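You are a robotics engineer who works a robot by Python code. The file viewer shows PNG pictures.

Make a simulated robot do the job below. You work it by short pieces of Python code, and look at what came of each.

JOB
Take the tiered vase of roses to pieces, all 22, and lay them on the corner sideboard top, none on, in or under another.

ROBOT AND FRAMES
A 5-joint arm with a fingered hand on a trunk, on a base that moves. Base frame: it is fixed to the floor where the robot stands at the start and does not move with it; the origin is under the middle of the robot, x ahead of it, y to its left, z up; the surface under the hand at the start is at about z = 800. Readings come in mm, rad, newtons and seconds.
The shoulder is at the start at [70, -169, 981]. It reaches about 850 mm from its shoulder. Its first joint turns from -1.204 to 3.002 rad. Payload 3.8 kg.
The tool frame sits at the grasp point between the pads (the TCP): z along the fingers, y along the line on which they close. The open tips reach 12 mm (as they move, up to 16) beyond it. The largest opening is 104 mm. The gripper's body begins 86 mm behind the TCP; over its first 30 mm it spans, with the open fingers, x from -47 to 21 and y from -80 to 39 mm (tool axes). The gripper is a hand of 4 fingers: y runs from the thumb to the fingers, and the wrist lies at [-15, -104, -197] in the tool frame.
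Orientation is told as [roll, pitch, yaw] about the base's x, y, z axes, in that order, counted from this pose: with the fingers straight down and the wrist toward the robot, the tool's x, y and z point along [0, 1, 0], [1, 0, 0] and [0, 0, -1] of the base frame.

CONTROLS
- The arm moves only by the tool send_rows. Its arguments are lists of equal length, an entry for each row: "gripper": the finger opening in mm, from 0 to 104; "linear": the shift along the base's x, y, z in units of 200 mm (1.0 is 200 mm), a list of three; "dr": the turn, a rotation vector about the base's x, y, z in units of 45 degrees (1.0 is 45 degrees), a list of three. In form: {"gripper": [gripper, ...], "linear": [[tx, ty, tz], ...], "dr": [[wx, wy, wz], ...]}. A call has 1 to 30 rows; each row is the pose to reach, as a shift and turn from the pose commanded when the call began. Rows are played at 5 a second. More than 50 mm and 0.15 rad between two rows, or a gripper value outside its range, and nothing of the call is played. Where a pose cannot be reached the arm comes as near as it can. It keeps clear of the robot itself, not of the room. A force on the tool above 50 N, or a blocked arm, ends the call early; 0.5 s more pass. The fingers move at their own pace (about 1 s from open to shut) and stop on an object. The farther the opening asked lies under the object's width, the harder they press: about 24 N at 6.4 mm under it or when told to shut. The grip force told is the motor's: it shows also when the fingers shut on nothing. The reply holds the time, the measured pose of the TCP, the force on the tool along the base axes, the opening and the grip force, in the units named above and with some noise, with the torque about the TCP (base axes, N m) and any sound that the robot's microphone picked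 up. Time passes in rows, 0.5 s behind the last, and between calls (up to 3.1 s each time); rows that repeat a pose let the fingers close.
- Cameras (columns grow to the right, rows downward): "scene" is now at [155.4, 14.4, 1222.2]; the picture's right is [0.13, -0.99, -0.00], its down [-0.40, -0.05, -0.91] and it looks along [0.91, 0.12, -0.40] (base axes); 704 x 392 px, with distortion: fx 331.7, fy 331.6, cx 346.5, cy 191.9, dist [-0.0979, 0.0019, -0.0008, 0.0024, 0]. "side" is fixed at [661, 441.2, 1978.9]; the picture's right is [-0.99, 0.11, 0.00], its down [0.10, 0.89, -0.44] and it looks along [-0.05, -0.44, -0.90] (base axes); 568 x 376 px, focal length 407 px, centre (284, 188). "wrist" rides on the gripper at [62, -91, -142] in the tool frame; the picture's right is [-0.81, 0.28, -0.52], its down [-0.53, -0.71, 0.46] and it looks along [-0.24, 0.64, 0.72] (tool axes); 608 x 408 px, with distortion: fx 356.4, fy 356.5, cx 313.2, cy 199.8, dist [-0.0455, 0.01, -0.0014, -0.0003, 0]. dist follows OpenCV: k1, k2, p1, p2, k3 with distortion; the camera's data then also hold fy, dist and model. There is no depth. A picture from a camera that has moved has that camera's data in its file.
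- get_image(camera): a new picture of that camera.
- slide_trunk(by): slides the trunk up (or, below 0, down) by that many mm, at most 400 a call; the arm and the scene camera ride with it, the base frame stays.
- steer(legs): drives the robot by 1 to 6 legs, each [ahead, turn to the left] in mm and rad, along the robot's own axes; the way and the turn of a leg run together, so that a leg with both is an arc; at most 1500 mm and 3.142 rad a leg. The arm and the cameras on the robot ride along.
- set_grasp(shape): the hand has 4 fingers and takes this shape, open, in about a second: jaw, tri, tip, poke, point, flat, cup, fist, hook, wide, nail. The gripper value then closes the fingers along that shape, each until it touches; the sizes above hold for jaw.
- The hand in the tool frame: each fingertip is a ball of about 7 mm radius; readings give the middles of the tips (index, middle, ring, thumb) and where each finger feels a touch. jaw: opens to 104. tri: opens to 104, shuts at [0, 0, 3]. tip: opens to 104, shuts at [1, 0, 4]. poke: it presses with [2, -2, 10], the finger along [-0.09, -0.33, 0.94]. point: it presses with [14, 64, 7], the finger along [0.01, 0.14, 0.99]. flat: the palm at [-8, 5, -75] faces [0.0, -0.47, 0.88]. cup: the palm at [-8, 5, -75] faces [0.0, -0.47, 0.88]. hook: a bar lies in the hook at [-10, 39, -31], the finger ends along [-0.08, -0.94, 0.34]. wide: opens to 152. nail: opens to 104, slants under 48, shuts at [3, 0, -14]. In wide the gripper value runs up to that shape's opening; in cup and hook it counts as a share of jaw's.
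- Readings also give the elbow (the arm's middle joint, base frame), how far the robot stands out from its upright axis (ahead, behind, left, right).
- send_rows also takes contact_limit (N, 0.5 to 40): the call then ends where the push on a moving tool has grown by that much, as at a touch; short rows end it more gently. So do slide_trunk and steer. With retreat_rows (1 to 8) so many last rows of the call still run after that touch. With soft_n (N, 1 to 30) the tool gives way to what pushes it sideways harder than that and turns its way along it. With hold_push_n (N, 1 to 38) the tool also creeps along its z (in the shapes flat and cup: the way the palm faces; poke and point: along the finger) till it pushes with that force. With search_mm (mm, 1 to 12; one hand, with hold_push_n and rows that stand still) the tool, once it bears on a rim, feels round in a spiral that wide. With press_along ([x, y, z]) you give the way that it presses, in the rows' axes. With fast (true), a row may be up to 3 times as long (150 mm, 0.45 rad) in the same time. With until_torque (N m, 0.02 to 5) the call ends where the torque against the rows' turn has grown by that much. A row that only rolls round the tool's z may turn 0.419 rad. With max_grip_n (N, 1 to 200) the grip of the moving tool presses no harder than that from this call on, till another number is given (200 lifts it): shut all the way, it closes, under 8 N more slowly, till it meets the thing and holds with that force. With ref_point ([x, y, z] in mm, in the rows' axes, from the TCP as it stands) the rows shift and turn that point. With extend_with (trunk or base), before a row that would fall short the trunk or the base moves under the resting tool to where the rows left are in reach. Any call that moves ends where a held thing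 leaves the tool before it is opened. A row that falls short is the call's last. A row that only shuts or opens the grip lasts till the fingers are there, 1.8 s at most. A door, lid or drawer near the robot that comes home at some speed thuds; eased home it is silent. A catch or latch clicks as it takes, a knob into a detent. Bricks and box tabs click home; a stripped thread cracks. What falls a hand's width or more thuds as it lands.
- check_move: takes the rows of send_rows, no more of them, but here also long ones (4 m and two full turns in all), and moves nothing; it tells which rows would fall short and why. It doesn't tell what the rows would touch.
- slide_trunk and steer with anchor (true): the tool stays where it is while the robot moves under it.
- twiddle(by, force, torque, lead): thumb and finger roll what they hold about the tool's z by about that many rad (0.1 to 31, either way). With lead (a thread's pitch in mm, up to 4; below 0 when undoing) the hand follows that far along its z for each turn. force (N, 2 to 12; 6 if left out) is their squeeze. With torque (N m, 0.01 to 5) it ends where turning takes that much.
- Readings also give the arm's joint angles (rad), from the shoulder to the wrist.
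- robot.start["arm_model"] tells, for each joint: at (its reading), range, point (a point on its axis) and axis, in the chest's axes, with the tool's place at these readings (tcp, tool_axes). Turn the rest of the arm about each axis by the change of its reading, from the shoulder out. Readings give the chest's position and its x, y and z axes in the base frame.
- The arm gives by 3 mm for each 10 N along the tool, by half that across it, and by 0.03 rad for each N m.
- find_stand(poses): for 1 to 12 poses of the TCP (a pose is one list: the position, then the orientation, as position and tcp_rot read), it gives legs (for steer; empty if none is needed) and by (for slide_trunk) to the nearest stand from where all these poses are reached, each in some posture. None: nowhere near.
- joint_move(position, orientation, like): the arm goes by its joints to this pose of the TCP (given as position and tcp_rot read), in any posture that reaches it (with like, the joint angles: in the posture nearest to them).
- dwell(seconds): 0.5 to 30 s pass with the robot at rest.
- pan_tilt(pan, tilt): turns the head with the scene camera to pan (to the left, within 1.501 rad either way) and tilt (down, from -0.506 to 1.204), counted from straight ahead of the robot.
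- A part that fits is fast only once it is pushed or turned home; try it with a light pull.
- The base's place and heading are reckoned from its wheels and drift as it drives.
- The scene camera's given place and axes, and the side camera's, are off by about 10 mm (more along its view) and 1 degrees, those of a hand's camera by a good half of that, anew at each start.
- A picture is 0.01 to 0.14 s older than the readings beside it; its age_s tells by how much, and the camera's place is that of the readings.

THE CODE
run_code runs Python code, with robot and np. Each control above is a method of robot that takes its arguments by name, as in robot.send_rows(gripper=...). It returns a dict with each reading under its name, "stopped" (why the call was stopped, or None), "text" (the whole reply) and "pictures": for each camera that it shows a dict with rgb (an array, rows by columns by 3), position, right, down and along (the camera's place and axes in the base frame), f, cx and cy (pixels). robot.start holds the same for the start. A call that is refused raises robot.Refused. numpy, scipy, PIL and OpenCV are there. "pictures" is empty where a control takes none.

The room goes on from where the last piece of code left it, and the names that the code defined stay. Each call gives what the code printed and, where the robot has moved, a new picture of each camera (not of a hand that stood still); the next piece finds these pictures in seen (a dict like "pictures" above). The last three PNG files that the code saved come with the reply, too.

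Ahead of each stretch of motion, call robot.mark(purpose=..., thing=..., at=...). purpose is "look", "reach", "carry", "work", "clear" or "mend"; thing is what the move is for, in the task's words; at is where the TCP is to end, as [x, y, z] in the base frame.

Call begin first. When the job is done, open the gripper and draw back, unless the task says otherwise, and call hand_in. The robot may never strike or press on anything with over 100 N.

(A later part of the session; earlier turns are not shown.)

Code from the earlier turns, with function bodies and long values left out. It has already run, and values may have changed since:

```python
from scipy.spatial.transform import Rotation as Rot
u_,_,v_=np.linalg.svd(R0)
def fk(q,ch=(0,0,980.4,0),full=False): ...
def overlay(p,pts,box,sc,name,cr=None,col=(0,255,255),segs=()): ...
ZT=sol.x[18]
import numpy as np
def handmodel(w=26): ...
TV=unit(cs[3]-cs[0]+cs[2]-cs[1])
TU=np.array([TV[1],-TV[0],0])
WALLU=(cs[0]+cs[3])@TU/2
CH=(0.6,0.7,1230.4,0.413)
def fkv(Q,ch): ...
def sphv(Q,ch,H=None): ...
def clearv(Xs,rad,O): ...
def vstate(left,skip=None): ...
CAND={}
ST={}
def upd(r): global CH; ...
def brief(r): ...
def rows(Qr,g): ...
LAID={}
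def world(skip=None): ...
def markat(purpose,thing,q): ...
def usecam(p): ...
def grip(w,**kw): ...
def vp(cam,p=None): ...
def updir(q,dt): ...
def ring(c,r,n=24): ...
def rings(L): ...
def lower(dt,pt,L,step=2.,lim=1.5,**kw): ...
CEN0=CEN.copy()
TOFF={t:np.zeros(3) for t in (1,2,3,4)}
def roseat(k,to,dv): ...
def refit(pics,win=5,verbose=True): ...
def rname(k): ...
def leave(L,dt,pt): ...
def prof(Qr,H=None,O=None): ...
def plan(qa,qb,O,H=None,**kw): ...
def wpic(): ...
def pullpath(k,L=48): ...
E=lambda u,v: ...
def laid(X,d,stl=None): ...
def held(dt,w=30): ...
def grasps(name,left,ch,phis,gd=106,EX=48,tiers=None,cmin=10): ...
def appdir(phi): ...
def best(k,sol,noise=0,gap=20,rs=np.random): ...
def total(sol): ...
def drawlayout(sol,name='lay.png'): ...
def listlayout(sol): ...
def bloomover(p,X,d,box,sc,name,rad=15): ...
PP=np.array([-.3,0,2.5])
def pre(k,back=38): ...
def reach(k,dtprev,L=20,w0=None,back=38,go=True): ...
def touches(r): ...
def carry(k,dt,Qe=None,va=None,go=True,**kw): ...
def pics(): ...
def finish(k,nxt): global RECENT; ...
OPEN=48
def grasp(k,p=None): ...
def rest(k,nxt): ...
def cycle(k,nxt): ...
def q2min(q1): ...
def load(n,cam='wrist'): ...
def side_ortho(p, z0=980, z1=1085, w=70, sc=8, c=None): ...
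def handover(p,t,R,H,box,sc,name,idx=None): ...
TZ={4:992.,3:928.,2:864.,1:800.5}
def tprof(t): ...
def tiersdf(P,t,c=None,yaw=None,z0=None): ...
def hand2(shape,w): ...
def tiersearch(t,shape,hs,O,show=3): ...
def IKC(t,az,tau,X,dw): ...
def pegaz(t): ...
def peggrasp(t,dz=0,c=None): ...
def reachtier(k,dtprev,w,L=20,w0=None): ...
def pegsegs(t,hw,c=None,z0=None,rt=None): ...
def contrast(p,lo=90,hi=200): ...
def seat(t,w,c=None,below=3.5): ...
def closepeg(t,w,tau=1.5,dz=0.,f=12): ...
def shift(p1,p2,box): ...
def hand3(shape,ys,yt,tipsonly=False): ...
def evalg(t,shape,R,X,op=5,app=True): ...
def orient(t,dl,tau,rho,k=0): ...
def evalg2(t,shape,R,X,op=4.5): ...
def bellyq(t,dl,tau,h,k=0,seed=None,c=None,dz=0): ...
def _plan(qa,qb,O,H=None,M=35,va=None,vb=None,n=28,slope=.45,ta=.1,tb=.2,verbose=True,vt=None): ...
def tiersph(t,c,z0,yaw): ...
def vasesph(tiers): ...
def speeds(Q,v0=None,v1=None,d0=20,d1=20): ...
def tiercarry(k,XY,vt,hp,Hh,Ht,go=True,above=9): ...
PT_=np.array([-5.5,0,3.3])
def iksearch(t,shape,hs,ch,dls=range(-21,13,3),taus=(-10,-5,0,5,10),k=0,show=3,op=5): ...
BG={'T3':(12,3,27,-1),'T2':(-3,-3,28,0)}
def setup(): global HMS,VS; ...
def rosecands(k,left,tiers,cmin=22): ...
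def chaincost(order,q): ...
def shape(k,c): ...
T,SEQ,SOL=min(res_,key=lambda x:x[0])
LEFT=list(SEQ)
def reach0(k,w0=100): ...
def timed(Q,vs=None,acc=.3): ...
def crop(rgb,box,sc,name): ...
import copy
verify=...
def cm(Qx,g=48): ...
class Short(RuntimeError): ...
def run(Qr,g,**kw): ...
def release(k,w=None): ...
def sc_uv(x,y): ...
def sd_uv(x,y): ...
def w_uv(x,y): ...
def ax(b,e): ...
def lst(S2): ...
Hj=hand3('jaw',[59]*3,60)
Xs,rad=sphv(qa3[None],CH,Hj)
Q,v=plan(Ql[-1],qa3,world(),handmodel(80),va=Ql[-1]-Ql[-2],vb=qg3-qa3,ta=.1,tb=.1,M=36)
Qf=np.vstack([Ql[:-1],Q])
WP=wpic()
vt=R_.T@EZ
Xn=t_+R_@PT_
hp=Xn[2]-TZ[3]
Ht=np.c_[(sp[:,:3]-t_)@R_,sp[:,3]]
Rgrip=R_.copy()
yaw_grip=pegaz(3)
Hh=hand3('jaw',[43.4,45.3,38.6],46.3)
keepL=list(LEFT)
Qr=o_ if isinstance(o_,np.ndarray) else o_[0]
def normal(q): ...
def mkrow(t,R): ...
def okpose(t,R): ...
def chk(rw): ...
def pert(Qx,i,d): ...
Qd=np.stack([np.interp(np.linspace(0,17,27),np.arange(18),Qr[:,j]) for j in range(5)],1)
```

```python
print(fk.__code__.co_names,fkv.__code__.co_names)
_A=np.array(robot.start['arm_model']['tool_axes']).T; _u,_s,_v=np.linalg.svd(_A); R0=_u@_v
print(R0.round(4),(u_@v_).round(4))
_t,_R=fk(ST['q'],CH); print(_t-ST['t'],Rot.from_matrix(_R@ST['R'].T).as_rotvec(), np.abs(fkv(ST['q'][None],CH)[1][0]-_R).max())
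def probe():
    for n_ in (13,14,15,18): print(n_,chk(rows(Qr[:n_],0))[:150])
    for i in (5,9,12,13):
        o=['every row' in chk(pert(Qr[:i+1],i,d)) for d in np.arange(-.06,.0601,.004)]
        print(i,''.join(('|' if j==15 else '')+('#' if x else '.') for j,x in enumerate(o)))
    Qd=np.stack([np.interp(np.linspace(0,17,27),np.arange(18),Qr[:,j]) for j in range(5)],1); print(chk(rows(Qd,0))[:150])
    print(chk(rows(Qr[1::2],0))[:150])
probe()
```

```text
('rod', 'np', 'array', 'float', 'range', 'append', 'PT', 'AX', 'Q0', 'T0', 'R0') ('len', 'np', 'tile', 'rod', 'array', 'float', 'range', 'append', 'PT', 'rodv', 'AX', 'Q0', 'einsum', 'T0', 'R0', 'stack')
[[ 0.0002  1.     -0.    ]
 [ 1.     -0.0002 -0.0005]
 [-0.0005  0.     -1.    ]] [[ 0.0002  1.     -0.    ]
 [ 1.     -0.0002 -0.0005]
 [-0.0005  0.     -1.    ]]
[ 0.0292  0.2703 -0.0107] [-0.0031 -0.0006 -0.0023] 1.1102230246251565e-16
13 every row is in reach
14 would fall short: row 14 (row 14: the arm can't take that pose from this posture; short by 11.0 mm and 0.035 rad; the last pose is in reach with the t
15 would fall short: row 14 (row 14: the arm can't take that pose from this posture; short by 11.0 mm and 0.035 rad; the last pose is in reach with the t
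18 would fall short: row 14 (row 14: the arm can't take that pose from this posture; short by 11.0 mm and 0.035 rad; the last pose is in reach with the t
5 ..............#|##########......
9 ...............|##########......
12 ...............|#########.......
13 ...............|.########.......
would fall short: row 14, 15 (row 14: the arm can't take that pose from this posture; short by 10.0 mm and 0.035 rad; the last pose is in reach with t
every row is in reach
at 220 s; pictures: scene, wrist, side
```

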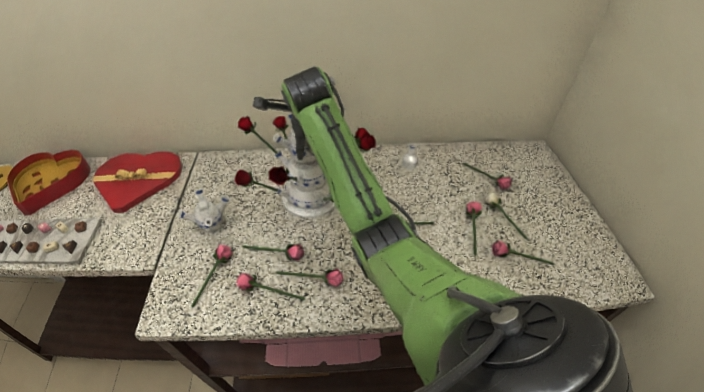

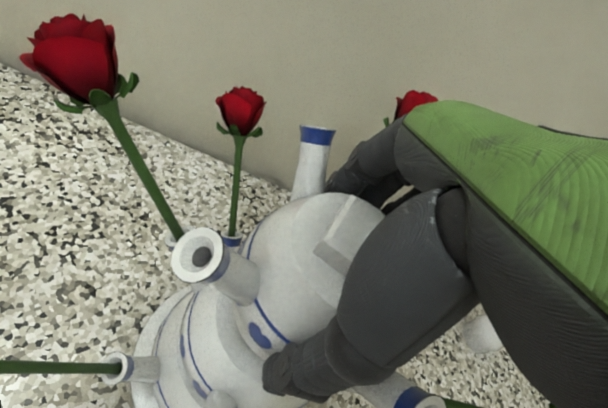

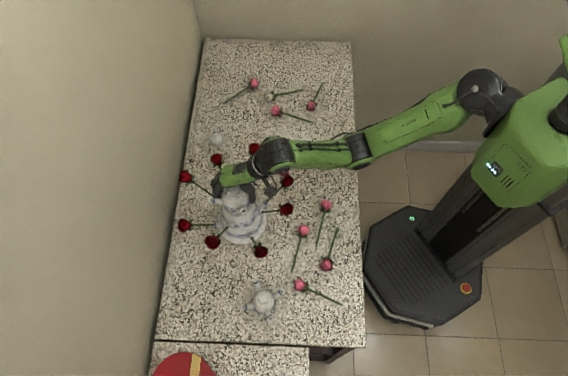

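```python
_upd_old=upd; _verify_old=verify; _run2=run
ST['dc']=np.zeros(3); ST['dcok']=False
def upd(r):
    o=_upd_old(r); ST['dc']=np.zeros(3); ST['dcok']=False; return o
def rows(Qr,g):
    t,R=fkv(Qr,CH)[:2]; g=np.broadcast_to(g,len(Qr)); Rc=Rot.from_rotvec(-ST['dc']).as_matrix()@ST['R']
    return dict(gripper=[float(x) for x in g],linear=((t-ST['t'])/200).tolist(),dr=(Rot.from_matrix(R@Rc.T).as_rotvec()/(np.pi/4)).tolist())
def recentre(Qr):
    if ST['dcok']: return
    dd=np.linalg.norm(fkv(Qr,CH)[0]-ST['t'],axis=1)
    if dd.max()<25: return
    j=int(np.argmax(dd>=25)); n=normal(ST['q'])[3:]; D=np.arange(-.045,.0451,.003); ok=[]
    for d in D:
        ST['dc']=n*d; ok.append('every row' in chk(rows(Qr[:j+1],0)))
    ok=np.array(ok); d0=(D[ok].min()+D[ok].max())/2 if ok.any() else 0.
    ST['dc']=n*d0; ST['dcok']=True; print('   drift %.3f window %d'%(d0,ok.sum()))
def verify(Qr,g,v,vmax=6):
    recentre(Qr); return _verify_old(Qr,g,v,vmax)
def run(Qr,g,**kw):
    recentre(Qr); return _run2(Qr,g,**kw)
recentre(Qr); probe()
```

```text
drift 0.017 window 14
13 every row is in reach
14 every row is in reach
15 every row is in reach
18 every row is in reach
5 ..........#####|######..........
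9 ...........####|######..........
12 ...........####|#####...........
13 ............###|######..........
every row is in reach
every row is in reach
at 220 s; pictures: scene, wrist, side
```

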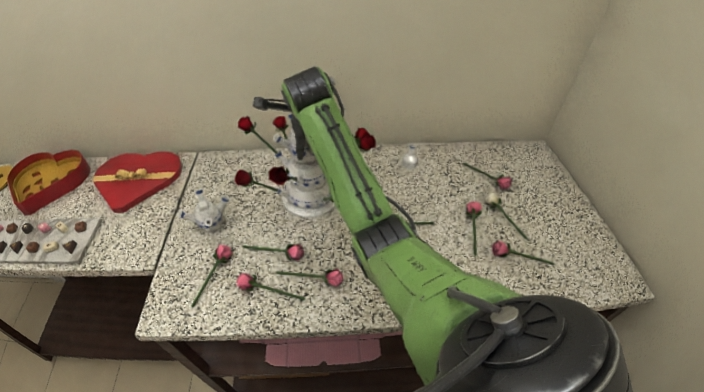

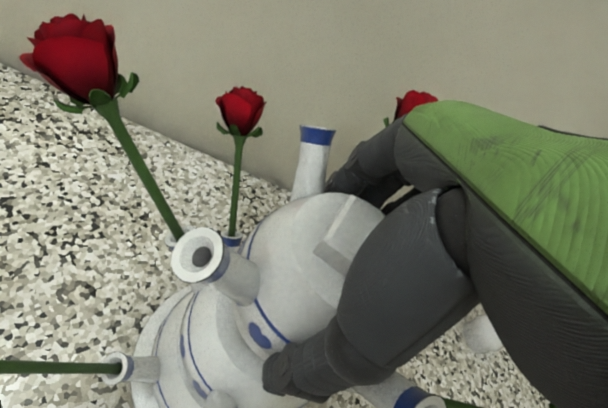

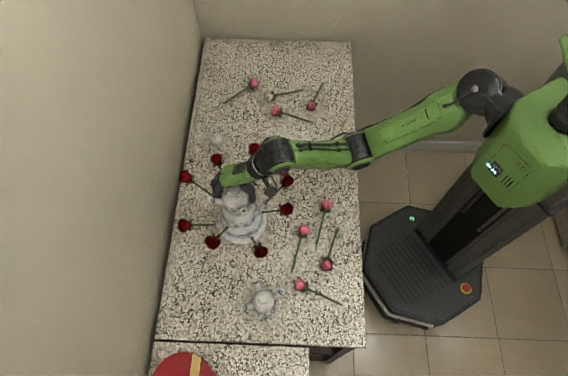

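```python
LEFT[:]=keepL; assert 'T3' in LEFT
o_=tiercarry('T3',np.array([707.,-434.]),vt,hp,Hh,Ht)
print('bottom height',(ST['t']+ST['R']@PT_)[2]-ZT-hp)
assert len(touches(ST['r']))>=3 and (ST['t']+ST['R']@PT_)[2]-ZT-hp<15
r=lower(vt,PT_,16,lim=3.5); print('hp',hp)
```

```text
plan: viol 0.8 min clear [-2.  8. 76.] len 1.42/1.17
   hard viol 0.0
18 [ 0.56  0.8   0.87 -1.32  1.42] [[741, -47, 985], [751, -73, 1005], [766, -132, 1027], [774, -201, 1032], [770, -265, 1007], [758, -317, 962], [741, -366, 916], [722, -412, 874], [712, -432, 847]] tilt 1.0
obj [3, 12, 22, 39, 36, 31, 35, 31, 36, 50, 56, 43, 34, 44, 44, 45, 47, 47] sph [58, 67, 67, 84, 92, 92, 92, 65, 67, 89, 87, 61, 63, 66, 87, 87, 87, 87]
table [151, 160, 171, 182, 192, 198, 197, 189, 172, 151, 128, 104, 81, 59, 39, 24, 13, 8]
wall [141, 136, 126, 113, 100, 89, 81, 77, 76, 78, 82, 88, 95, 104, 112, 117, 119, 120]
t 224.4 pos [712.3, -430.7, 844.3] F [0.4, -0.4, -1.2] w 76.4 gf 18.3 stop None chest [   1.9      0.4   1230.8      0.413] fit [-0.3 -0.1  0.1  0.4 -0.2  0.2]
   > touch: [[4.6, 38.9, 5.4], [-11.5, 39.6, 5.6], [-24.9, 34.9, 0.7], [0.3, -41.3, 4.7]]
   > joints allow a turn about the tool's z of: [0.0, 0.0]
bottom height 10.972861305306196
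t 226.4 pos [712.9, -431.4, 833.8] F [-0.5, -0.4, -0.4] w 76.4 gf 17.8 stop stopped in row 7: the force on the tool changed by as much as was asked; the commanded pose now lies on the row's line, as far along as the tool got chest [   1.5      0.6   1230.7      0.413] fit [-0.1 -0.   0.   0.2 -0.1  0.1]
   > touch: [[4.2, 39.0, 4.8], [-11.4, 40.4, 5.8], [-23.3, 35.0, 0.7], [-0.9, -40.8, 4.7]]
   > joints allow a turn about the tool's z of: [0.0, 0.0]
   > stopped in row 7: the force on the tool changed by as much as was asked; the commanded pose now lies on the row's line, as far along as the tool got
pinch height 29.16847005502609
hp 28.64034214545427
at 226 s; pictures: scene, wrist, side
```

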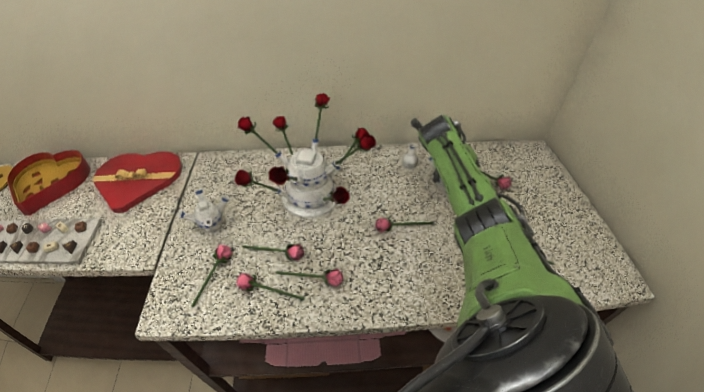

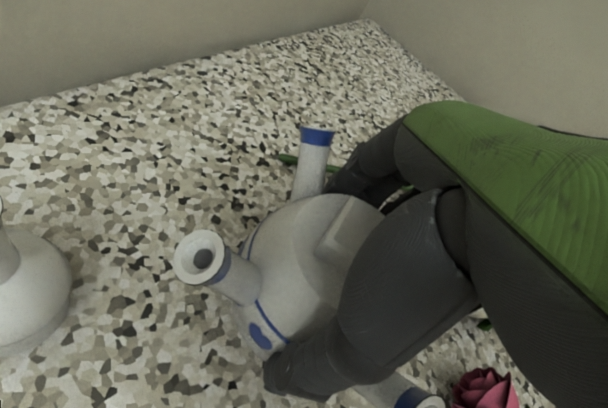

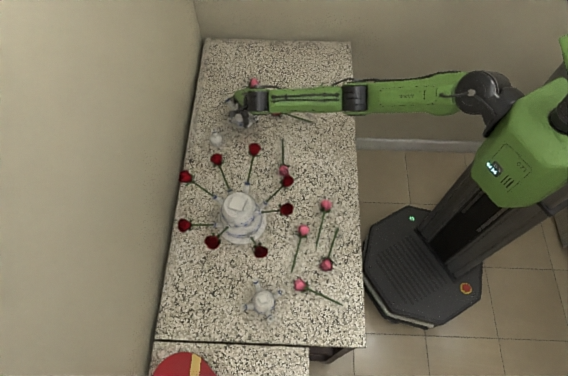

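```python
def tierleave(k,w,L=66,shp='jaw'):
    t=int(k[1]); t_,R_=fk(ST['q'],CH); Rd=R_@Rgrip.T; yaw=yaw_grip+np.arctan2(Rd[1,0],Rd[0,0])
    cen=t_+R_@Ht_c; LAID[k]=tiersph(t,cen[:2],ZT,yaw); print('stands at',cen.round(1),'yaw',np.degrees(yaw).round(1))
    Ql=leave(L,vt,PT_); H_=hand3('jaw',[w/2+7.8,w/2+7,w/2+5.5],w/2+8); o=[]
    for qq in Ql:
        tt,RR=fk(qq,CH); P_=tt+H_[:,:3]@RR.T
        Pb=(P_-t_)@R_@Rgrip.T+tgrip; o.append(round(float((tiersdf(Pb,t)-H_[:,3]).min()),1))
    Xs,rad=sphv(Ql,CH,H_); print(o,[x.min().round(0) for x in clearv(Xs,rad,np.vstack([vstate(LEFT)]+[v for kk_,v in LAID.items() if kk_!=k]))])
    return Ql
tgrip=Xn-Rgrip@PT_; Ht_c=Rgrip.T@(np.r_[CEN0+TOFF[3][:2],TZ[3]]-tgrip)
Ql=tierleave('T3',96)
```

```text
stands at [ 709.7 -432.5  801.2] yaw -44.0
[4.8, 6.6, 8.5, 10.7, 12.0, 15.2, 20.5, 27.1] [np.float64(39.0), np.float64(19.0), np.float64(131.0)]
at 226 s; pictures: none, as the robot has not moved
```

```python
markat('clear',rname('T3'),Ql[-1]); r=grip(96,max_grip_n=200); SEQ.remove('T3')
Ql=leave(66,vt,PT_); Qr=timed(Ql,speeds(Ql,.35,None,15,5)); print(len(Qr)); verify(Qr,96,0); r=run(Qr,96)
r=robot.set_grasp(shape='tip'); upd(r); brief(r)
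RECENT=pics(); refit(RECENT)
r=reach0('2W')
```

```text
t 227.6 pos [711.3, -431.4, 833.6] F [0.4, 0.1, 0.9] w 95.9 gf 0.0 stop None chest [   1.5      0.8   1230.8      0.413] fit [-0.3 -0.1  0.1  0.5 -0.2  0.3]
   > mean force: [0.08, -0.2, 0.33]
   > joints allow a turn about the tool's z of: [0.0, 0.0]
   tips [5.3, 55.5, 4.0] [-0.7, -56.4, 2.9]
5
   drift 0.003 window 11
t 229.2 pos [710.9, -431.8, 899.6] F [0.4, -1.0, -0.4] w 96.9 gf 0.0 stop None chest [   1.5      0.8   1230.8      0.413] fit [-0.3 -0.1  0.   0.4 -0.3  0.3]
   > joints allow a turn about the tool's z of: [0.0, 0.0]
t 230.1 pos [710.8, -431.5, 899.4] F [-0.4, -0.3, -0.6] w 98.6 gf 0.1 stop None chest [   1.5      0.8   1230.8      0.413] fit [-0.3 -0.1  0.   0.4 -0.3  0.3]
tiers {1: [-0.1, 0.6, -0.3], 2: [-0.2, 0.3, -0.1], 3: [0.7, -0.9, -1.4], 4: [0.6, -0.8, 0.4]} view err [[0.0, 0.0, 0.0], [-0.1, 0.1, -0.0]] rms 0.25
seen [' 2S 2E 2N 1NW 1NE 1SE', ' 2S 2E 1NE 1SE']
plan: viol 2.7 min clear [ 26.  85. 106.] len 2.25/1.88
   hard viol 0.0
18 [[714, -428, 904], [737, -395, 937], [765, -336, 984], [773, -270, 1030], [752, -202, 1063], [712, -147, 1067], [666, -99, 1053], [612, -47, 1036], [586, -13, 1029]]
   drift 0.003 window 11
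t 234.2 pos [586.4, -11.1, 1026.7] F [1.0, -0.1, 0.3] w 48.5 gf 0.0 stop None chest [   1.4      0.8   1230.8      0.413] fit [-0.3 -0.4 -0.   0.3 -0.4 -0.3]
   > joints allow a turn about the tool's z of: [0.0, 0.0]
aim [ 586.8   -9.9 1028.5]
at 234 s; pictures: scene, wrist, side
```

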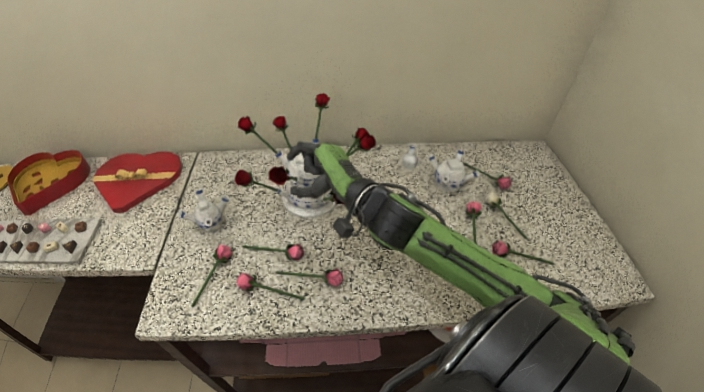

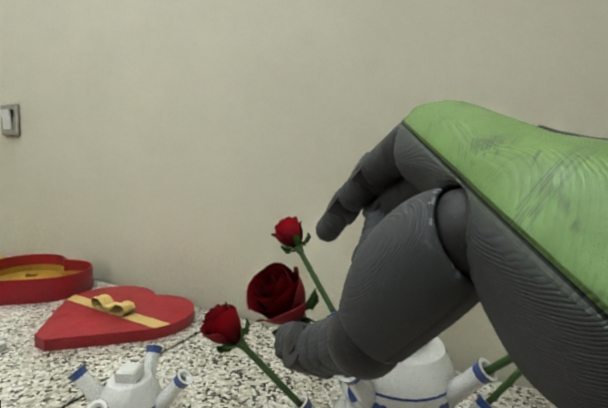

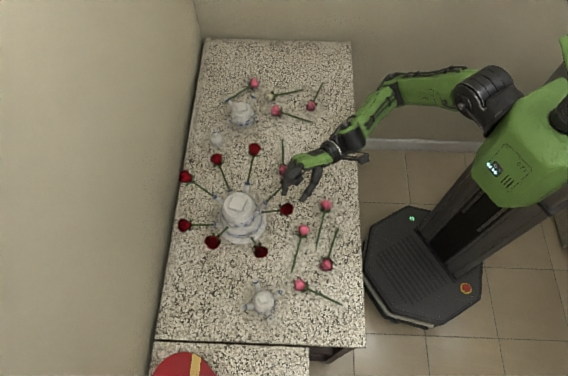

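```python
r=cycle('2W','2S')
```

```text
tiers {1: [0.0, 0.3, -0.4], 2: [-0.1, 0.3, -0.2], 3: [0.8, -0.8, -1.5], 4: [0.7, -0.8, 0.3]} dev [ 0.  0. -0.  0.]
   drift -0.016 window 10
t 238.1 pos [609.0, 17.0, 1006.4] F [-1.1, 0.8, -0.1] w 33.4 gf 4.2 stop None chest [   1.4      0.9   1230.8      0.413] fit [-0.1 -0.2 -0.   0.2 -0.3 -0.4]
   > mean force: [0.15, -0.07, 0.16]
   > touch: [[-0.4, 18.0, 1.4], -, -, [0.7, -16.5, 0.3]]
   > joints allow a turn about the tool's z of: [0.0, 0.0]
bloom in tool [-0.3 -0.5  0.5] tips [0.6, 23.4, 4.7] [-0.3, -22.5, 2.9]
plan: viol 3.7 min clear [  3.   3. 283.] len 1.53/1.00
   hard viol 0.0
18 [[604, 19, 1013], [590, 26, 1030], [568, 29, 1036], [544, -4, 984], [524, -47, 944], [509, -96, 915], [503, -153, 892], [520, -225, 857], [534, -253, 828]] lean 6.0
   drift 0.000 window 13
t 242.2 pos [536.8, -255.4, 820.1] F [0.0, -0.3, -0.3] w 34.0 gf 3.3 stop None chest [   1.4      0.8   1230.8      0.413] fit [ 0. -0.  0.  0.  0.  0.]
   > touch: [[-0.5, 17.8, 2.2], -, -, [0.4, -16.9, 0.8]]
   > joints allow a turn about the tool's z of: [0.0, 0.0]
pinch height 17.2 tips [0.9, 22.9, 2.6] [0.0, -23.8, 3.8]
t 243.7 pos [536.0, -255.8, 821.1] F [0.0, 0.8, 0.4] w 45.6 gf 0.0 stop None chest [   1.4      0.8   1230.8      0.413] fit [ 0.  -0.   0.1  0.1  0.2  0. ]
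   > mean force: [-0.36, 0.03, -0.12]
   > joints allow a turn about the tool's z of: [0.0, 0.0]
   tips [0.4, 29.8, 4.3] [0.1, -30.3, 3.1]
plan: viol 2.0 min clear [  6.  25. 205.] len 2.53/2.29
   hard viol 0.0
19 [[536, -255, 828], [542, -242, 863], [566, -205, 880], [597, -180, 887], [632, -175, 891], [659, -190, 901], [674, -209, 924], [676, -222, 960], [670, -223, 994], [668, -217, 1007]]
   drift 0.002 window 14
t 248.4 pos [667.7, -216.0, 1007.7] F [-0.1, -0.4, 0.0] w 48.0 gf 0.0 stop None chest [  -0.5     -0.5   1233.3      0.413] fit [ 0.5  0.  -0.2 -0.1 -0.   0.6]
   > joints allow a turn about the tool's z of: [0.175, 0.0]
aim [ 665.9 -218.3 1009.8]
at 248 s; pictures: scene, wrist, side
```

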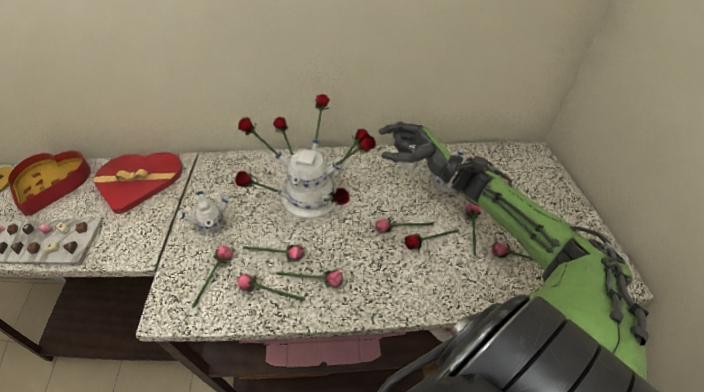

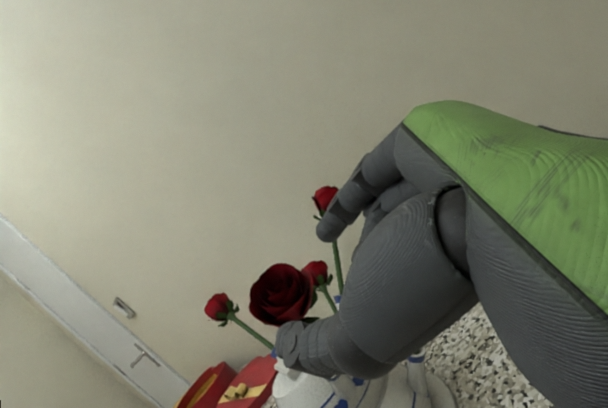

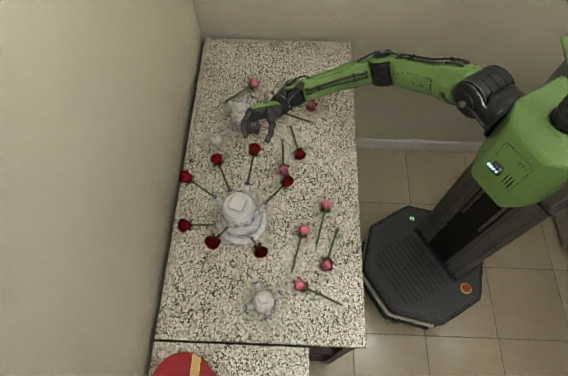

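```python
r=cycle('2S','2E')
```

```text
tiers {1: [0.3, 0.3, -0.3], 2: [0.3, 0.4, -0.4], 3: [1.2, -0.8, -1.7], 4: [1.1, -0.7, 0.1]} dev [ 0.1 -0.   0.1 -0.1]
   drift -0.006 window 11
t 251.4 pos [674.2, -180.3, 1005.1] F [0.3, -0.7, -0.1] w 29.9 gf 3.6 stop None chest [  -0.2     -0.2   1231.8      0.413] fit [ 0.   0.  -0.  -0.   0.   0.1]
   > mean force: [0.1, -0.04, 0.08]
   > touch: [[1.1, 17.8, 4.0], -, -, [-0.1, -18.0, 2.3]]
   > joints allow a turn about the tool's z of: [0.0, -0.175]
bloom in tool [ 0.8 -0.1  3.9] tips [0.1, 22.8, 4.0] [0.2, -24.2, 2.7]
plan: viol 5.5 min clear [ 4.  3. 60.] len 2.65/2.09
   hard viol 0.0
28 [[673, -184, 1012], [667, -195, 1026], [662, -214, 1043], [686, -261, 1039], [716, -304, 1032], [742, -344, 1023], [760, -384, 1011], [765, -425, 994], [753, -466, 973], [722, -503, 947], [676, -534, 920], [618, -558, 891], [560, -576, 858], [536, -582, 828]] lean 11.0
   drift -0.001 window 12
t 257.4 pos [534.8, -580.2, 820.7] F [-0.6, 0.3, 0.4] w 30.3 gf 3.9 stop None chest [   0.1     -0.3   1232.2      0.413] fit [ 0.  0. -0. -0.  0. -0.]
   > touch: [[1.0, 16.5, 3.5], -, -, [-0.2, -18.0, 1.4]]
   > joints allow a turn about the tool's z of: [0.0, 0.0]
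pinch height 18.1 tips [0.3, 21.9, 3.9] [0.2, -24.2, 2.7]
t 258.6 pos [534.9, -580.4, 820.8] F [0.4, 0.5, 0.5] w 44.4 gf 0.0 stop None chest [  -0.1     -0.1   1232.2      0.413] fit [ 0.1  0.  -0.1 -0.2  0.1 -0.1]
   > mean force: [0.22, 0.06, -0.07]
   > joints allow a turn about the tool's z of: [0.0, 0.0]
   tips [0.2, 30.0, 3.5] [0.0, -29.8, 3.1]
plan: viol 3.7 min clear [ 4. 21. 79.] len 1.94/1.55
   hard viol 0.0
20 [[535, -582, 827], [554, -564, 863], [606, -508, 894], [655, -447, 923], [699, -384, 952], [735, -320, 980], [764, -258, 1006], [786, -202, 1025], [806, -154, 1033], [830, -130, 1019]]
   drift 0.006 window 11
t 263.6 pos [834.2, -128.1, 1016.0] F [0.2, 0.0, -0.4] w 46.8 gf 0.1 stop None chest [  -0.1      0.    1232.2      0.413] fit [ 0.  0. -0. -0. -0. -0.]
   > joints allow a turn about the tool's z of: [0.0, 0.0]
aim [ 834.1 -128.7 1015.2]
at 264 s; pictures: scene, wrist, side
```

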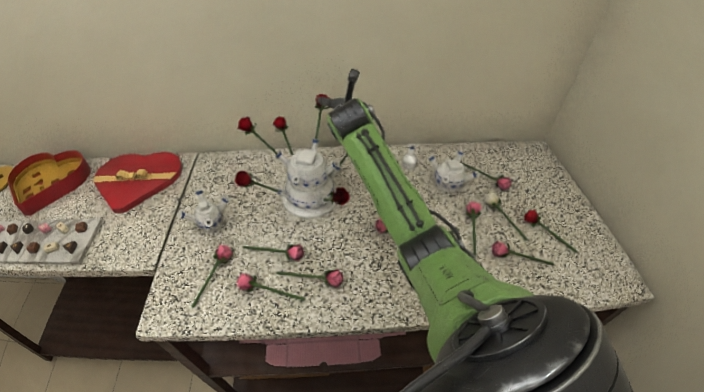

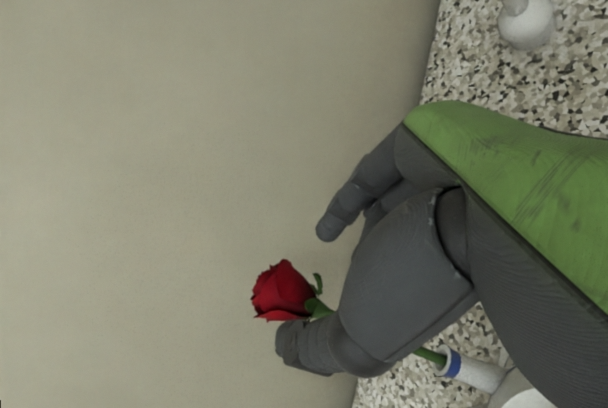

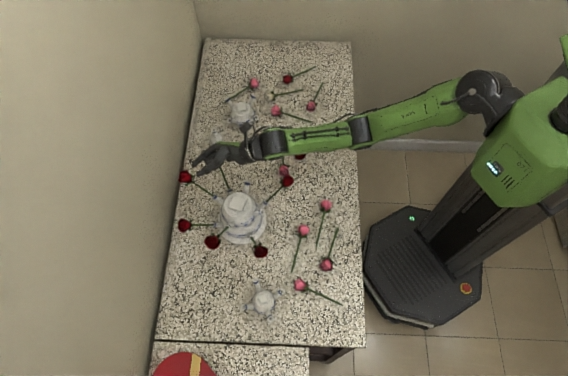

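```python
def preview(k):
    keep=copy.deepcopy({a:v for a,v in ST.items() if a!='r'}); keepL=list(LEFT); keepLA=dict(LAID)
    try:
        qa,qg=pre(k); ST['q']=qg; ST['t'],ST['R']=fk(qg,CH)
        Qe,dt=pullpath(k,46); QQ=carry(k,dt,Qe,go=False)
        Xs,rad=sphv(QQ,CH,held(dt)); c=clearv(Xs,rad,world())
        for nm,x in zip(('obj','table','wall'),c): print(nm,x.min(1).round(0).astype(int).tolist())
        print(QQ.min(0).round(2),QQ.max(0).round(2))
    finally:
        ST.update(keep); LEFT[:]=keepL; LAID.clear(); LAID.update(keepLA)
preview('2E')
print(TU,TV,WALLU)
TU3=np.r_[TU[:2],0]; TV3=np.r_[TV[:2],0]
def wl(du,z): return np.array([TU3*(WALLU+du)+TV3*v_1+[0,0,z] for v_1 in np.linspace(-350,150,26)])
Wl=wl(0,ZT); pv=vp('wrist',seen['wrist'])
overlay(pv,[],(250,0,608,408),2,'w.png',segs=list(zip(Wl[:-1],Wl[1:])))
pv=vp('side',seen['side']); Wl=np.array([TU3*WALLU+TV3*v_1+[0,0,ZT] for v_1 in np.linspace(-700,400,26)])
overlay(pv,[],(130,20,300,360),3,'d.png',segs=list(zip(Wl[:-1],Wl[1:])))
```

```text
plan: viol 8.4 min clear [ 4.  3. 23.] len 2.32/1.67
   hard viol 4.3
21 [[871, -114, 1014], [885, -120, 1031], [893, -123, 1046], [879, -106, 1059], [844, -67, 1066], [780, -11, 1057], [705, 34, 1033], [637, 64, 983], [615, 71, 901], [625, 62, 840], [633, 57, 822]] lean 7.0
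obj [-10, -11, -12, 2, 7, 16, 27, 38, 48, 38, 33, 42, 33, 34, 38, 33, 37, 30, 20, 18, 20]
table [109, 117, 126, 136, 140, 144, 151, 157, 162, 154, 135, 116, 99, 90, 91, 79, 52, 30, 15, 7, 3]
wall [48, 41, 33, 24, 24, 29, 39, 55, 77, 109, 147, 186, 226, 265, 297, 313, 313, 307, 299, 294, 290]
[ 0.23  0.11  1.09 -1.34  0.65] [ 0.83  0.47  2.06 -0.92  2.37]
[ 0.9881 -0.154   0.    ] [0.154  0.9881 0.    ] 945.9045083370873
at 264 s; pictures: w.png, d.png
```

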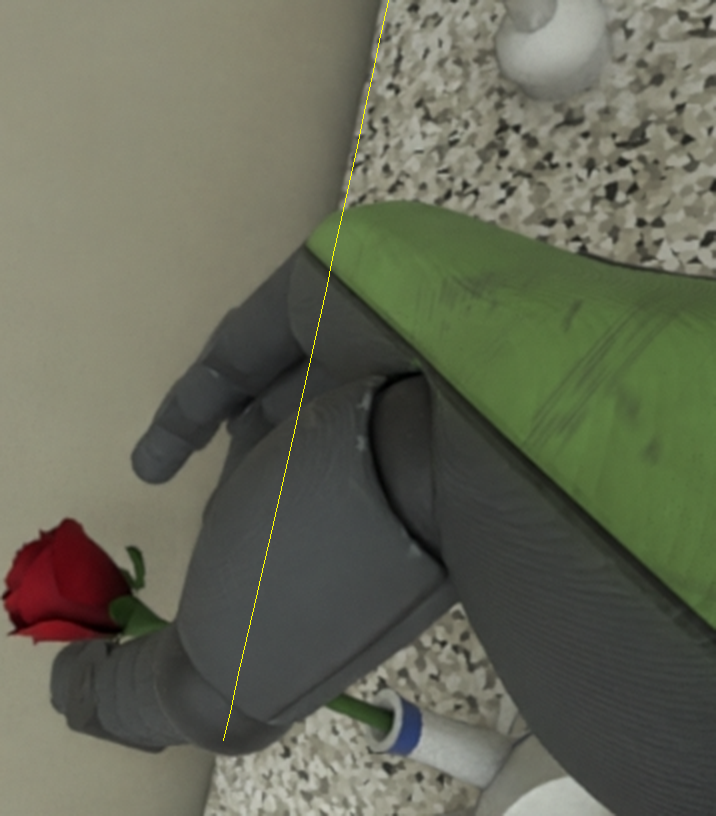

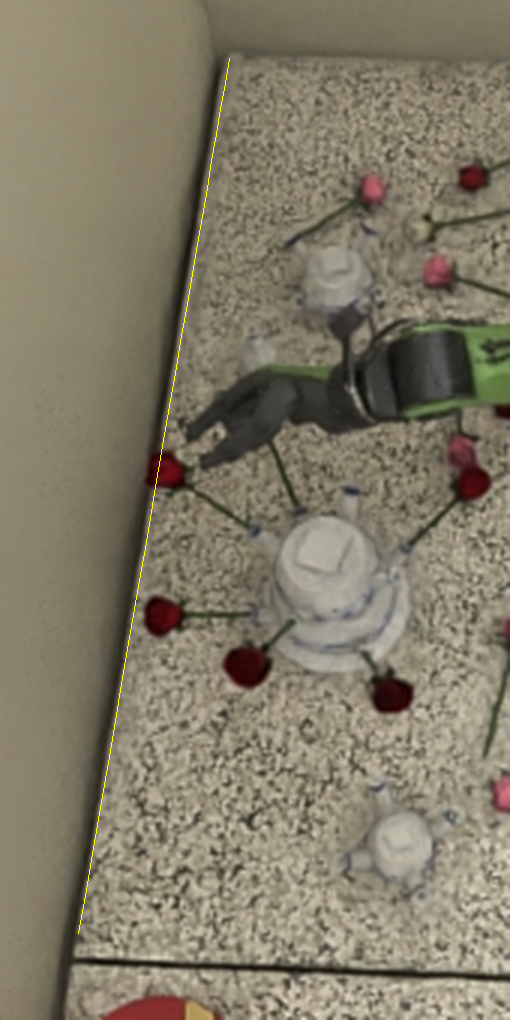

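```python
r=cycle('2E','2N')
```

```text
tiers {1: [0.4, 0.3, -0.2], 2: [0.8, 0.3, -0.1], 3: [1.7, -0.8, -1.5], 4: [1.6, -0.7, 0.4]} dev [-0.   0.   0.3 -0.5]
   drift -0.004 window 16
t 266.4 pos [868.5, -114.8, 1006.6] F [0.4, 0.4, 0.3] w 32.8 gf 3.3 stop None chest [  -0.1      0.    1232.2      0.413] fit [-0.  -0.2  0.1  0.3  0.2  0.6]
   > mean force: [0.12, -0.26, 0.09]
   > touch: [[2.1, 16.3, 2.8], -, -, [0.4, -20.1, 3.8]]
   > joints allow a turn about the tool's z of: [0.0, 0.0]
bloom in tool [-0.1 -3.   1.9] tips [1.1, 20.9, 3.6] [-0.3, -26.3, 2.5]
plan: viol 8.0 min clear [ 4.  3. 21.] len 2.38/1.68
   hard viol 2.3
21 [[872, -117, 1012], [886, -123, 1028], [892, -125, 1049], [864, -99, 1064], [821, -53, 1064], [762, 2, 1051], [692, 54, 1026], [623, 95, 985], [607, 94, 901], [626, 65, 842], [633, 57, 822]] lean 6.0
   drift 0.002 window 16
t 271.2 pos [632.3, 58.3, 823.1] F [-0.3, -0.1, 0.7] w 33.4 gf 3.6 stop None chest [  -0.1      0.1   1232.2      0.413] fit [ 0.  -0.1  0.   0.2  0.1  0.2]
   > touch: [[1.5, 16.0, 3.4], -, -, [0.7, -19.9, 3.5]]
   > joints allow a turn about the tool's z of: [0.0, 0.0]
pinch height 20.0 tips [0.1, 20.6, 4.4] [0.0, -25.5, 3.2]
t 273.1 pos [632.4, 58.3, 823.6] F [-0.5, -0.7, 0.0] w 45.5 gf 0.1 stop None chest [  -0.2      0.    1232.2      0.413] fit [ 0. -0.  0.  0.  0.  0.]
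   > mean force: [-0.19, 0.09, -0.07]
   > joints allow a turn about the tool's z of: [0.0, 0.0]
   tips [0.4, 30.2, 3.6] [-0.4, -31.5, 3.4]
plan: viol 3.3 min clear [  9.  29. 143.] len 1.40/0.81
   hard viol 0.3
11 [[633, 59, 832], [612, 71, 877], [615, 67, 960], [690, 48, 1008], [763, 46, 1036], [785, 60, 1035]]
   drift 0.003 window 15
t 275.8 pos [784.2, 57.8, 1035.0] F [0.1, -0.4, -0.8] w 47.3 gf 0.0 stop None chest [  -0.2      0.    1232.2      0.413] fit [ 0.  -0.2  0.   0.3  0.2  0.5]
   > joints allow a turn about the tool's z of: [0.0, 0.0]
aim [ 784.8   59.6 1034.8]
at 276 s; pictures: scene, wrist, side
```

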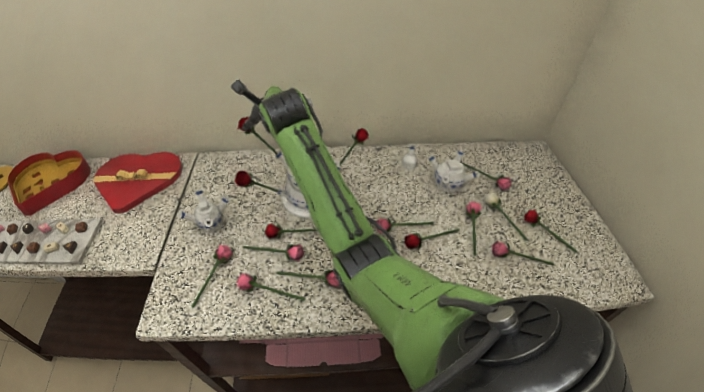

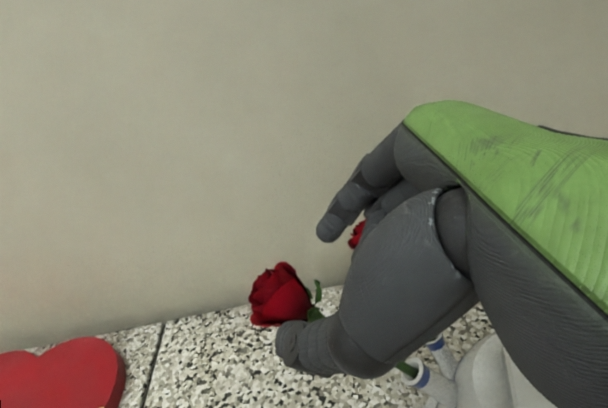

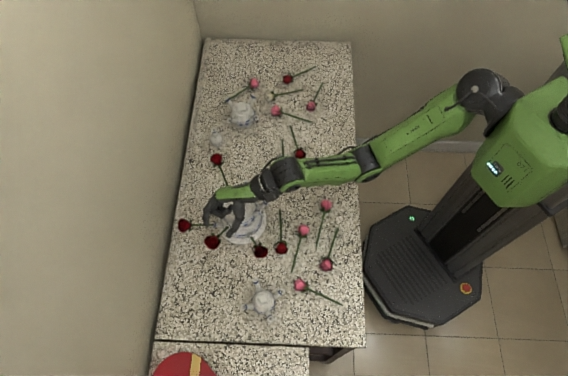

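```python
r=cycle('2N',None)
```

```text
tiers {1: [0.4, 0.3, -0.2], 2: [0.6, 0.2, -0.0], 3: [1.5, -0.9, -1.4], 4: [1.4, -0.8, 0.5]} dev [-0.  0. -0. -0.]
   drift 0.000 window 15
t 278.6 pos [802.4, 82.6, 1008.2] F [0.4, -1.7, -0.3] w 30.7 gf 3.7 stop None chest [  -0.1      0.    1232.2      0.413] fit [ 0.  -0.   0.   0.   0.   0.1]
   > mean force: [0.02, 0.16, -0.02]
   > touch: [[1.5, 17.2, 4.1], -, -, [0.6, -18.6, 3.6]]
   > joints allow a turn about the tool's z of: [0.0, 0.0]
bloom in tool [-0.3 -0.5  2.2] tips [0.7, 22.2, 4.2] [0.3, -25.2, 3.7]
plan: viol 6.9 min clear [  4.   3. 128.] len 2.21/1.62
   hard viol 1.4
19 [[804, 86, 1015], [811, 99, 1031], [805, 104, 1056], [756, 47, 1061], [719, -28, 1031], [685, -102, 996], [635, -167, 962], [568, -165, 910], [554, -150, 846], [553, -149, 822]] lean -4.0
   drift 0.003 window 15
t 282.9 pos [552.5, -148.0, 820.9] F [-0.2, 0.3, 0.6] w 29.8 gf 3.1 stop None chest [  -0.2      0.    1232.2      0.413] fit [-0.   0.1 -0.  -0.3 -0.1 -0.1]
   > touch: [[0.2, 16.7, 4.0], -, -, [1.2, -19.4, 4.1]]
   > joints allow a turn about the tool's z of: [0.0, 0.0]
pinch height 17.7 tips [-0.1, 20.1, 3.6] [0.3, -25.2, 3.7]
t 284.1 pos [552.5, -148.2, 821.3] F [0.1, -0.2, 0.6] w 45.1 gf 0.2 stop None chest [  -0.2      0.    1232.2      0.413] fit [-0.  0. -0. -0. -0. -0.]
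   > mean force: [-0.36, -0.22, 0.01]
   > joints allow a turn about the tool's z of: [0.0, 0.0]
   tips [0.0, 29.8, 3.9] [-0.2, -30.5, 3.0]
at 284 s; pictures: scene, wrist, side
```

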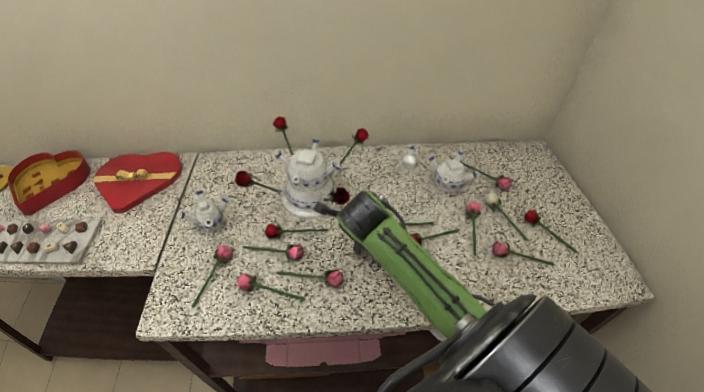

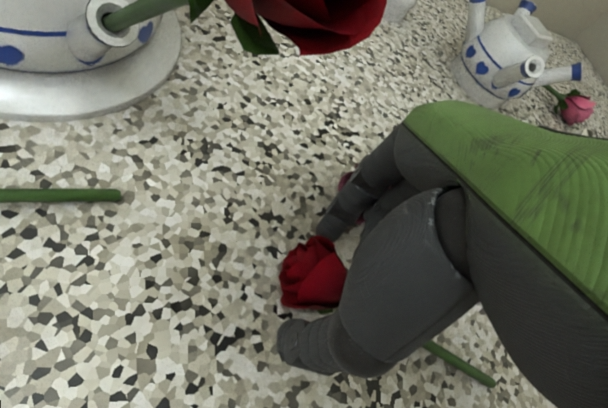

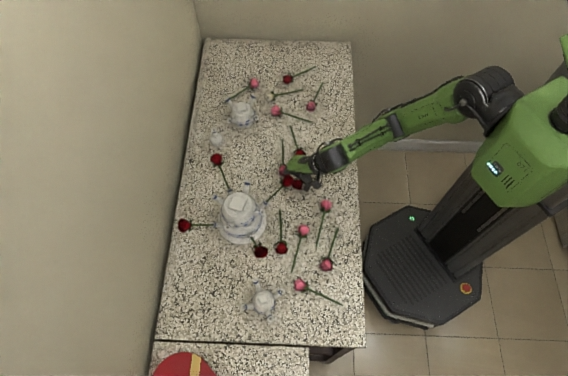

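```python
dl,tau,h,kk=BG['T2']
qg2,X2,y2=bellyq(2,dl,tau,h,kk,seed=CAND['T2']['G'][0]['q']); qa2,_,_=bellyq(2,dl,tau,h,kk,seed=qg2,dz=68); print(qg2,qa2,X2,fk(qg2,CH)[1].round(2))
print(evalg2(2,'wide',fk(qg2,CH)[1],X2))
Hj=hand3('wide',[85]*3,85)
Xs,rad=sphv(qa2[None],CH,Hj); cc=[x.min().round(1) for x in clearv(Xs,rad,world())]; print(cc); assert cc[0]>12
Ql=leave(20,ST['dt'],PP)
Q,v=plan(Ql[-1],qa2,world(),handmodel(70),va=Ql[-1]-Ql[-2],vb=qg2-qa2,ta=.1,tb=.1,M=36)
Qf=np.vstack([Ql[:-1],Q]); Qr=timed(Qf,speeds(Qf,.4,None,15,5)); print(np.c_[Qr.round(2),fkv(Qr,CH)[0].round(0)])
gg=np.interp(np.arange(len(Qr)),[0,4,len(Qr)-1],[OPEN,OPEN,95])
cl=[min(x.min() for x in clearv(*sphv(qq[None],CH,handmodel(g_1)),world())) for qq,g_1 in zip(Qr,gg)]; print(np.round(cl))
verify(Qr,OPEN,v); assert min(cl[3:])>12
markat('reach',rname('T2'),qg2)
r=run(Qr,gg)
r=robot.set_grasp(shape='wide'); upd(r); brief(r); print(r['fingertips'])
WP=wpic(); usecam(WP); RECENT=pics(); pe=refit(RECENT+[('wrist',WP)])
overlay(contrast(vp('wrist',WP),40,210),[],(150,180,520,408),3,'w.png',segs=pegsegs(2,16))
```

```text
[ 0.6973  0.2714  1.3014 -1.4131 -0.0654] [ 0.7897  0.2819  1.382  -1.582  -0.0968] [739.1912 -47.0411 892.    ] [[-0.28  0.96  0.02]
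 [ 0.93  0.27 -0.25]
 [-0.24 -0.05 -0.97]]
Traceback (most recent call last):
  File "code142", line 3, in <module>
    print(evalg2(2,'wide',fk(qg2,CH)[1],X2))
          ~~~~~~^^^^^^^^^^^^^^^^^^^^^^^^^^^
  File "code88", line 3, in evalg2
    e=evalg(t,shape,R,X,op,app=False)
KeyError: 'wide'
at 284 s; pictures: none, as the robot has not moved
```

```python
print(evalg2(2,'jaw',fk(qg2,CH)[1],X2))
Hj=hand3('jaw',[85]*3,85)
Xs,rad=sphv(qa2[None],CH,Hj); cc=[x.min().round(1) for x in clearv(Xs,rad,world())]; print(cc); assert cc[0]>12
Ql=leave(20,ST['dt'],PP)
Q,v=plan(Ql[-1],qa2,world(),handmodel(70),va=Ql[-1]-Ql[-2],vb=qg2-qa2,ta=.1,tb=.1,M=36)
Qf=np.vstack([Ql[:-1],Q]); Qr=timed(Qf,speeds(Qf,.4,None,15,5)); print(np.c_[Qr.round(2),fkv(Qr,CH)[0].round(0)])
gg=np.interp(np.arange(len(Qr)),[0,4,len(Qr)-1],[OPEN,OPEN,95])
cl=[min(x.min() for x in clearv(*sphv(qq[None],CH,handmodel(g_1)),world())) for qq,g_1 in zip(Qr,gg)]; print(np.round(cl))
verify(Qr,OPEN,v); assert min(cl[3:])>12
markat('reach',rname('T2'),qg2)
r=run(Qr,gg)
r=robot.set_grasp(shape='wide'); upd(r); brief(r); print(r['fingertips'])
WP=wpic(); usecam(WP); RECENT=pics(); pe=refit(RECENT+[('wrist',WP)])
overlay(contrast(vp('wrist',WP),40,210),[],(150,180,520,408),3,'w.png',segs=pegsegs(2,16))
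```

```text
(np.float64(0.42087344206873034), 34, np.float64(2.8682576858631172), (np.int64(0), np.int64(34)), array([53. , 54.5, 50. , 55.5]), array([-0.1783, -0.1783,  0.1259, -0.0182]))
[np.float64(38.3), np.float64(144.7), np.float64(115.0)]
plan: viol 5.2 min clear [  6.  27. 165.] len 1.96/1.62
   hard viol 0.0
[[   0.05    0.5     2.     -1.74    1.23  553.   -148.    828.  ]
 [   0.06    0.52    2.04   -1.8     1.22  553.   -149.    846.  ]
 [   0.1     0.54    2.1    -1.88    1.17  554.   -154.    874.  ]
 [   0.15    0.57    2.12   -1.92    1.03  561.   -161.    901.  ]
 [   0.2     0.59    2.11   -1.93    0.87  572.   -168.    920.  ]
 [   0.26    0.6     2.08   -1.92    0.71  589.   -173.    938.  ]
 [   0.36    0.59    2.01   -1.9     0.53  614.   -173.    959.  ]
 [   0.49    0.55    1.91   -1.87    0.38  647.   -158.    981.  ]
 [   0.61    0.48    1.78   -1.83    0.28  676.   -131.    994.  ]
 [   0.71    0.4     1.65   -1.78    0.17  702.    -97.   1000.  ]
 [   0.77    0.34    1.53   -1.71    0.04  721.    -67.    994.  ]
 [   0.8     0.3     1.44   -1.65   -0.05  732.    -50.    983.  ]
 [   0.8     0.28    1.39   -1.6    -0.09  737.    -42.    968.  ]
 [   0.79    0.28    1.38   -1.58   -0.1   738.    -41.    962.  ]]
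[ 4. 10. 31. 38. 38. 38. 38. 37. 42. 55. 40. 35. 31. 31.]
   drift 0.000 window 11
t 287.4 pos [736.3, -41.1, 961.9] F [-0.5, 0.1, -0.1] w 95.6 gf 0.0 stop None chest [  -0.2      0.    1232.2      0.413] fit [-0.  -0.   0.   0.1  0.   0.1]
   > joints allow a turn about the tool's z of: [0.0, 0.0]
t 288.3 pos [736.5, -41.3, 961.5] F [0.2, -0.2, -0.2] w 150.5 gf 0.1 stop None chest [  -0.1      0.    1232.2      0.413] fit [-0. -0.  0.  0.  0.  0.]
[[5.8, 82.2, -14.0], [-10.8, 81.2, -12.3], [-28.4, 79.4, -13.6], [-0.8, -83.3, -14.5]]
tiers {1: [0.4, 0.1, -0.1], 2: [0.6, 0.0, 0.0], 3: [1.5, -1.1, -1.3], 4: [1.4, -1.0, 0.6]} view err [[-0.1, -0.2, -0.1], [-0.1, -0.0, 0.0], [0.2, 0.6, -0.0]] rms 0.21
seen [' 1NW 1NE 1SE', ' 1NE 1SE', ' 1NW 1NE']
at 288 s; pictures: scene, wrist, side, w.png
```

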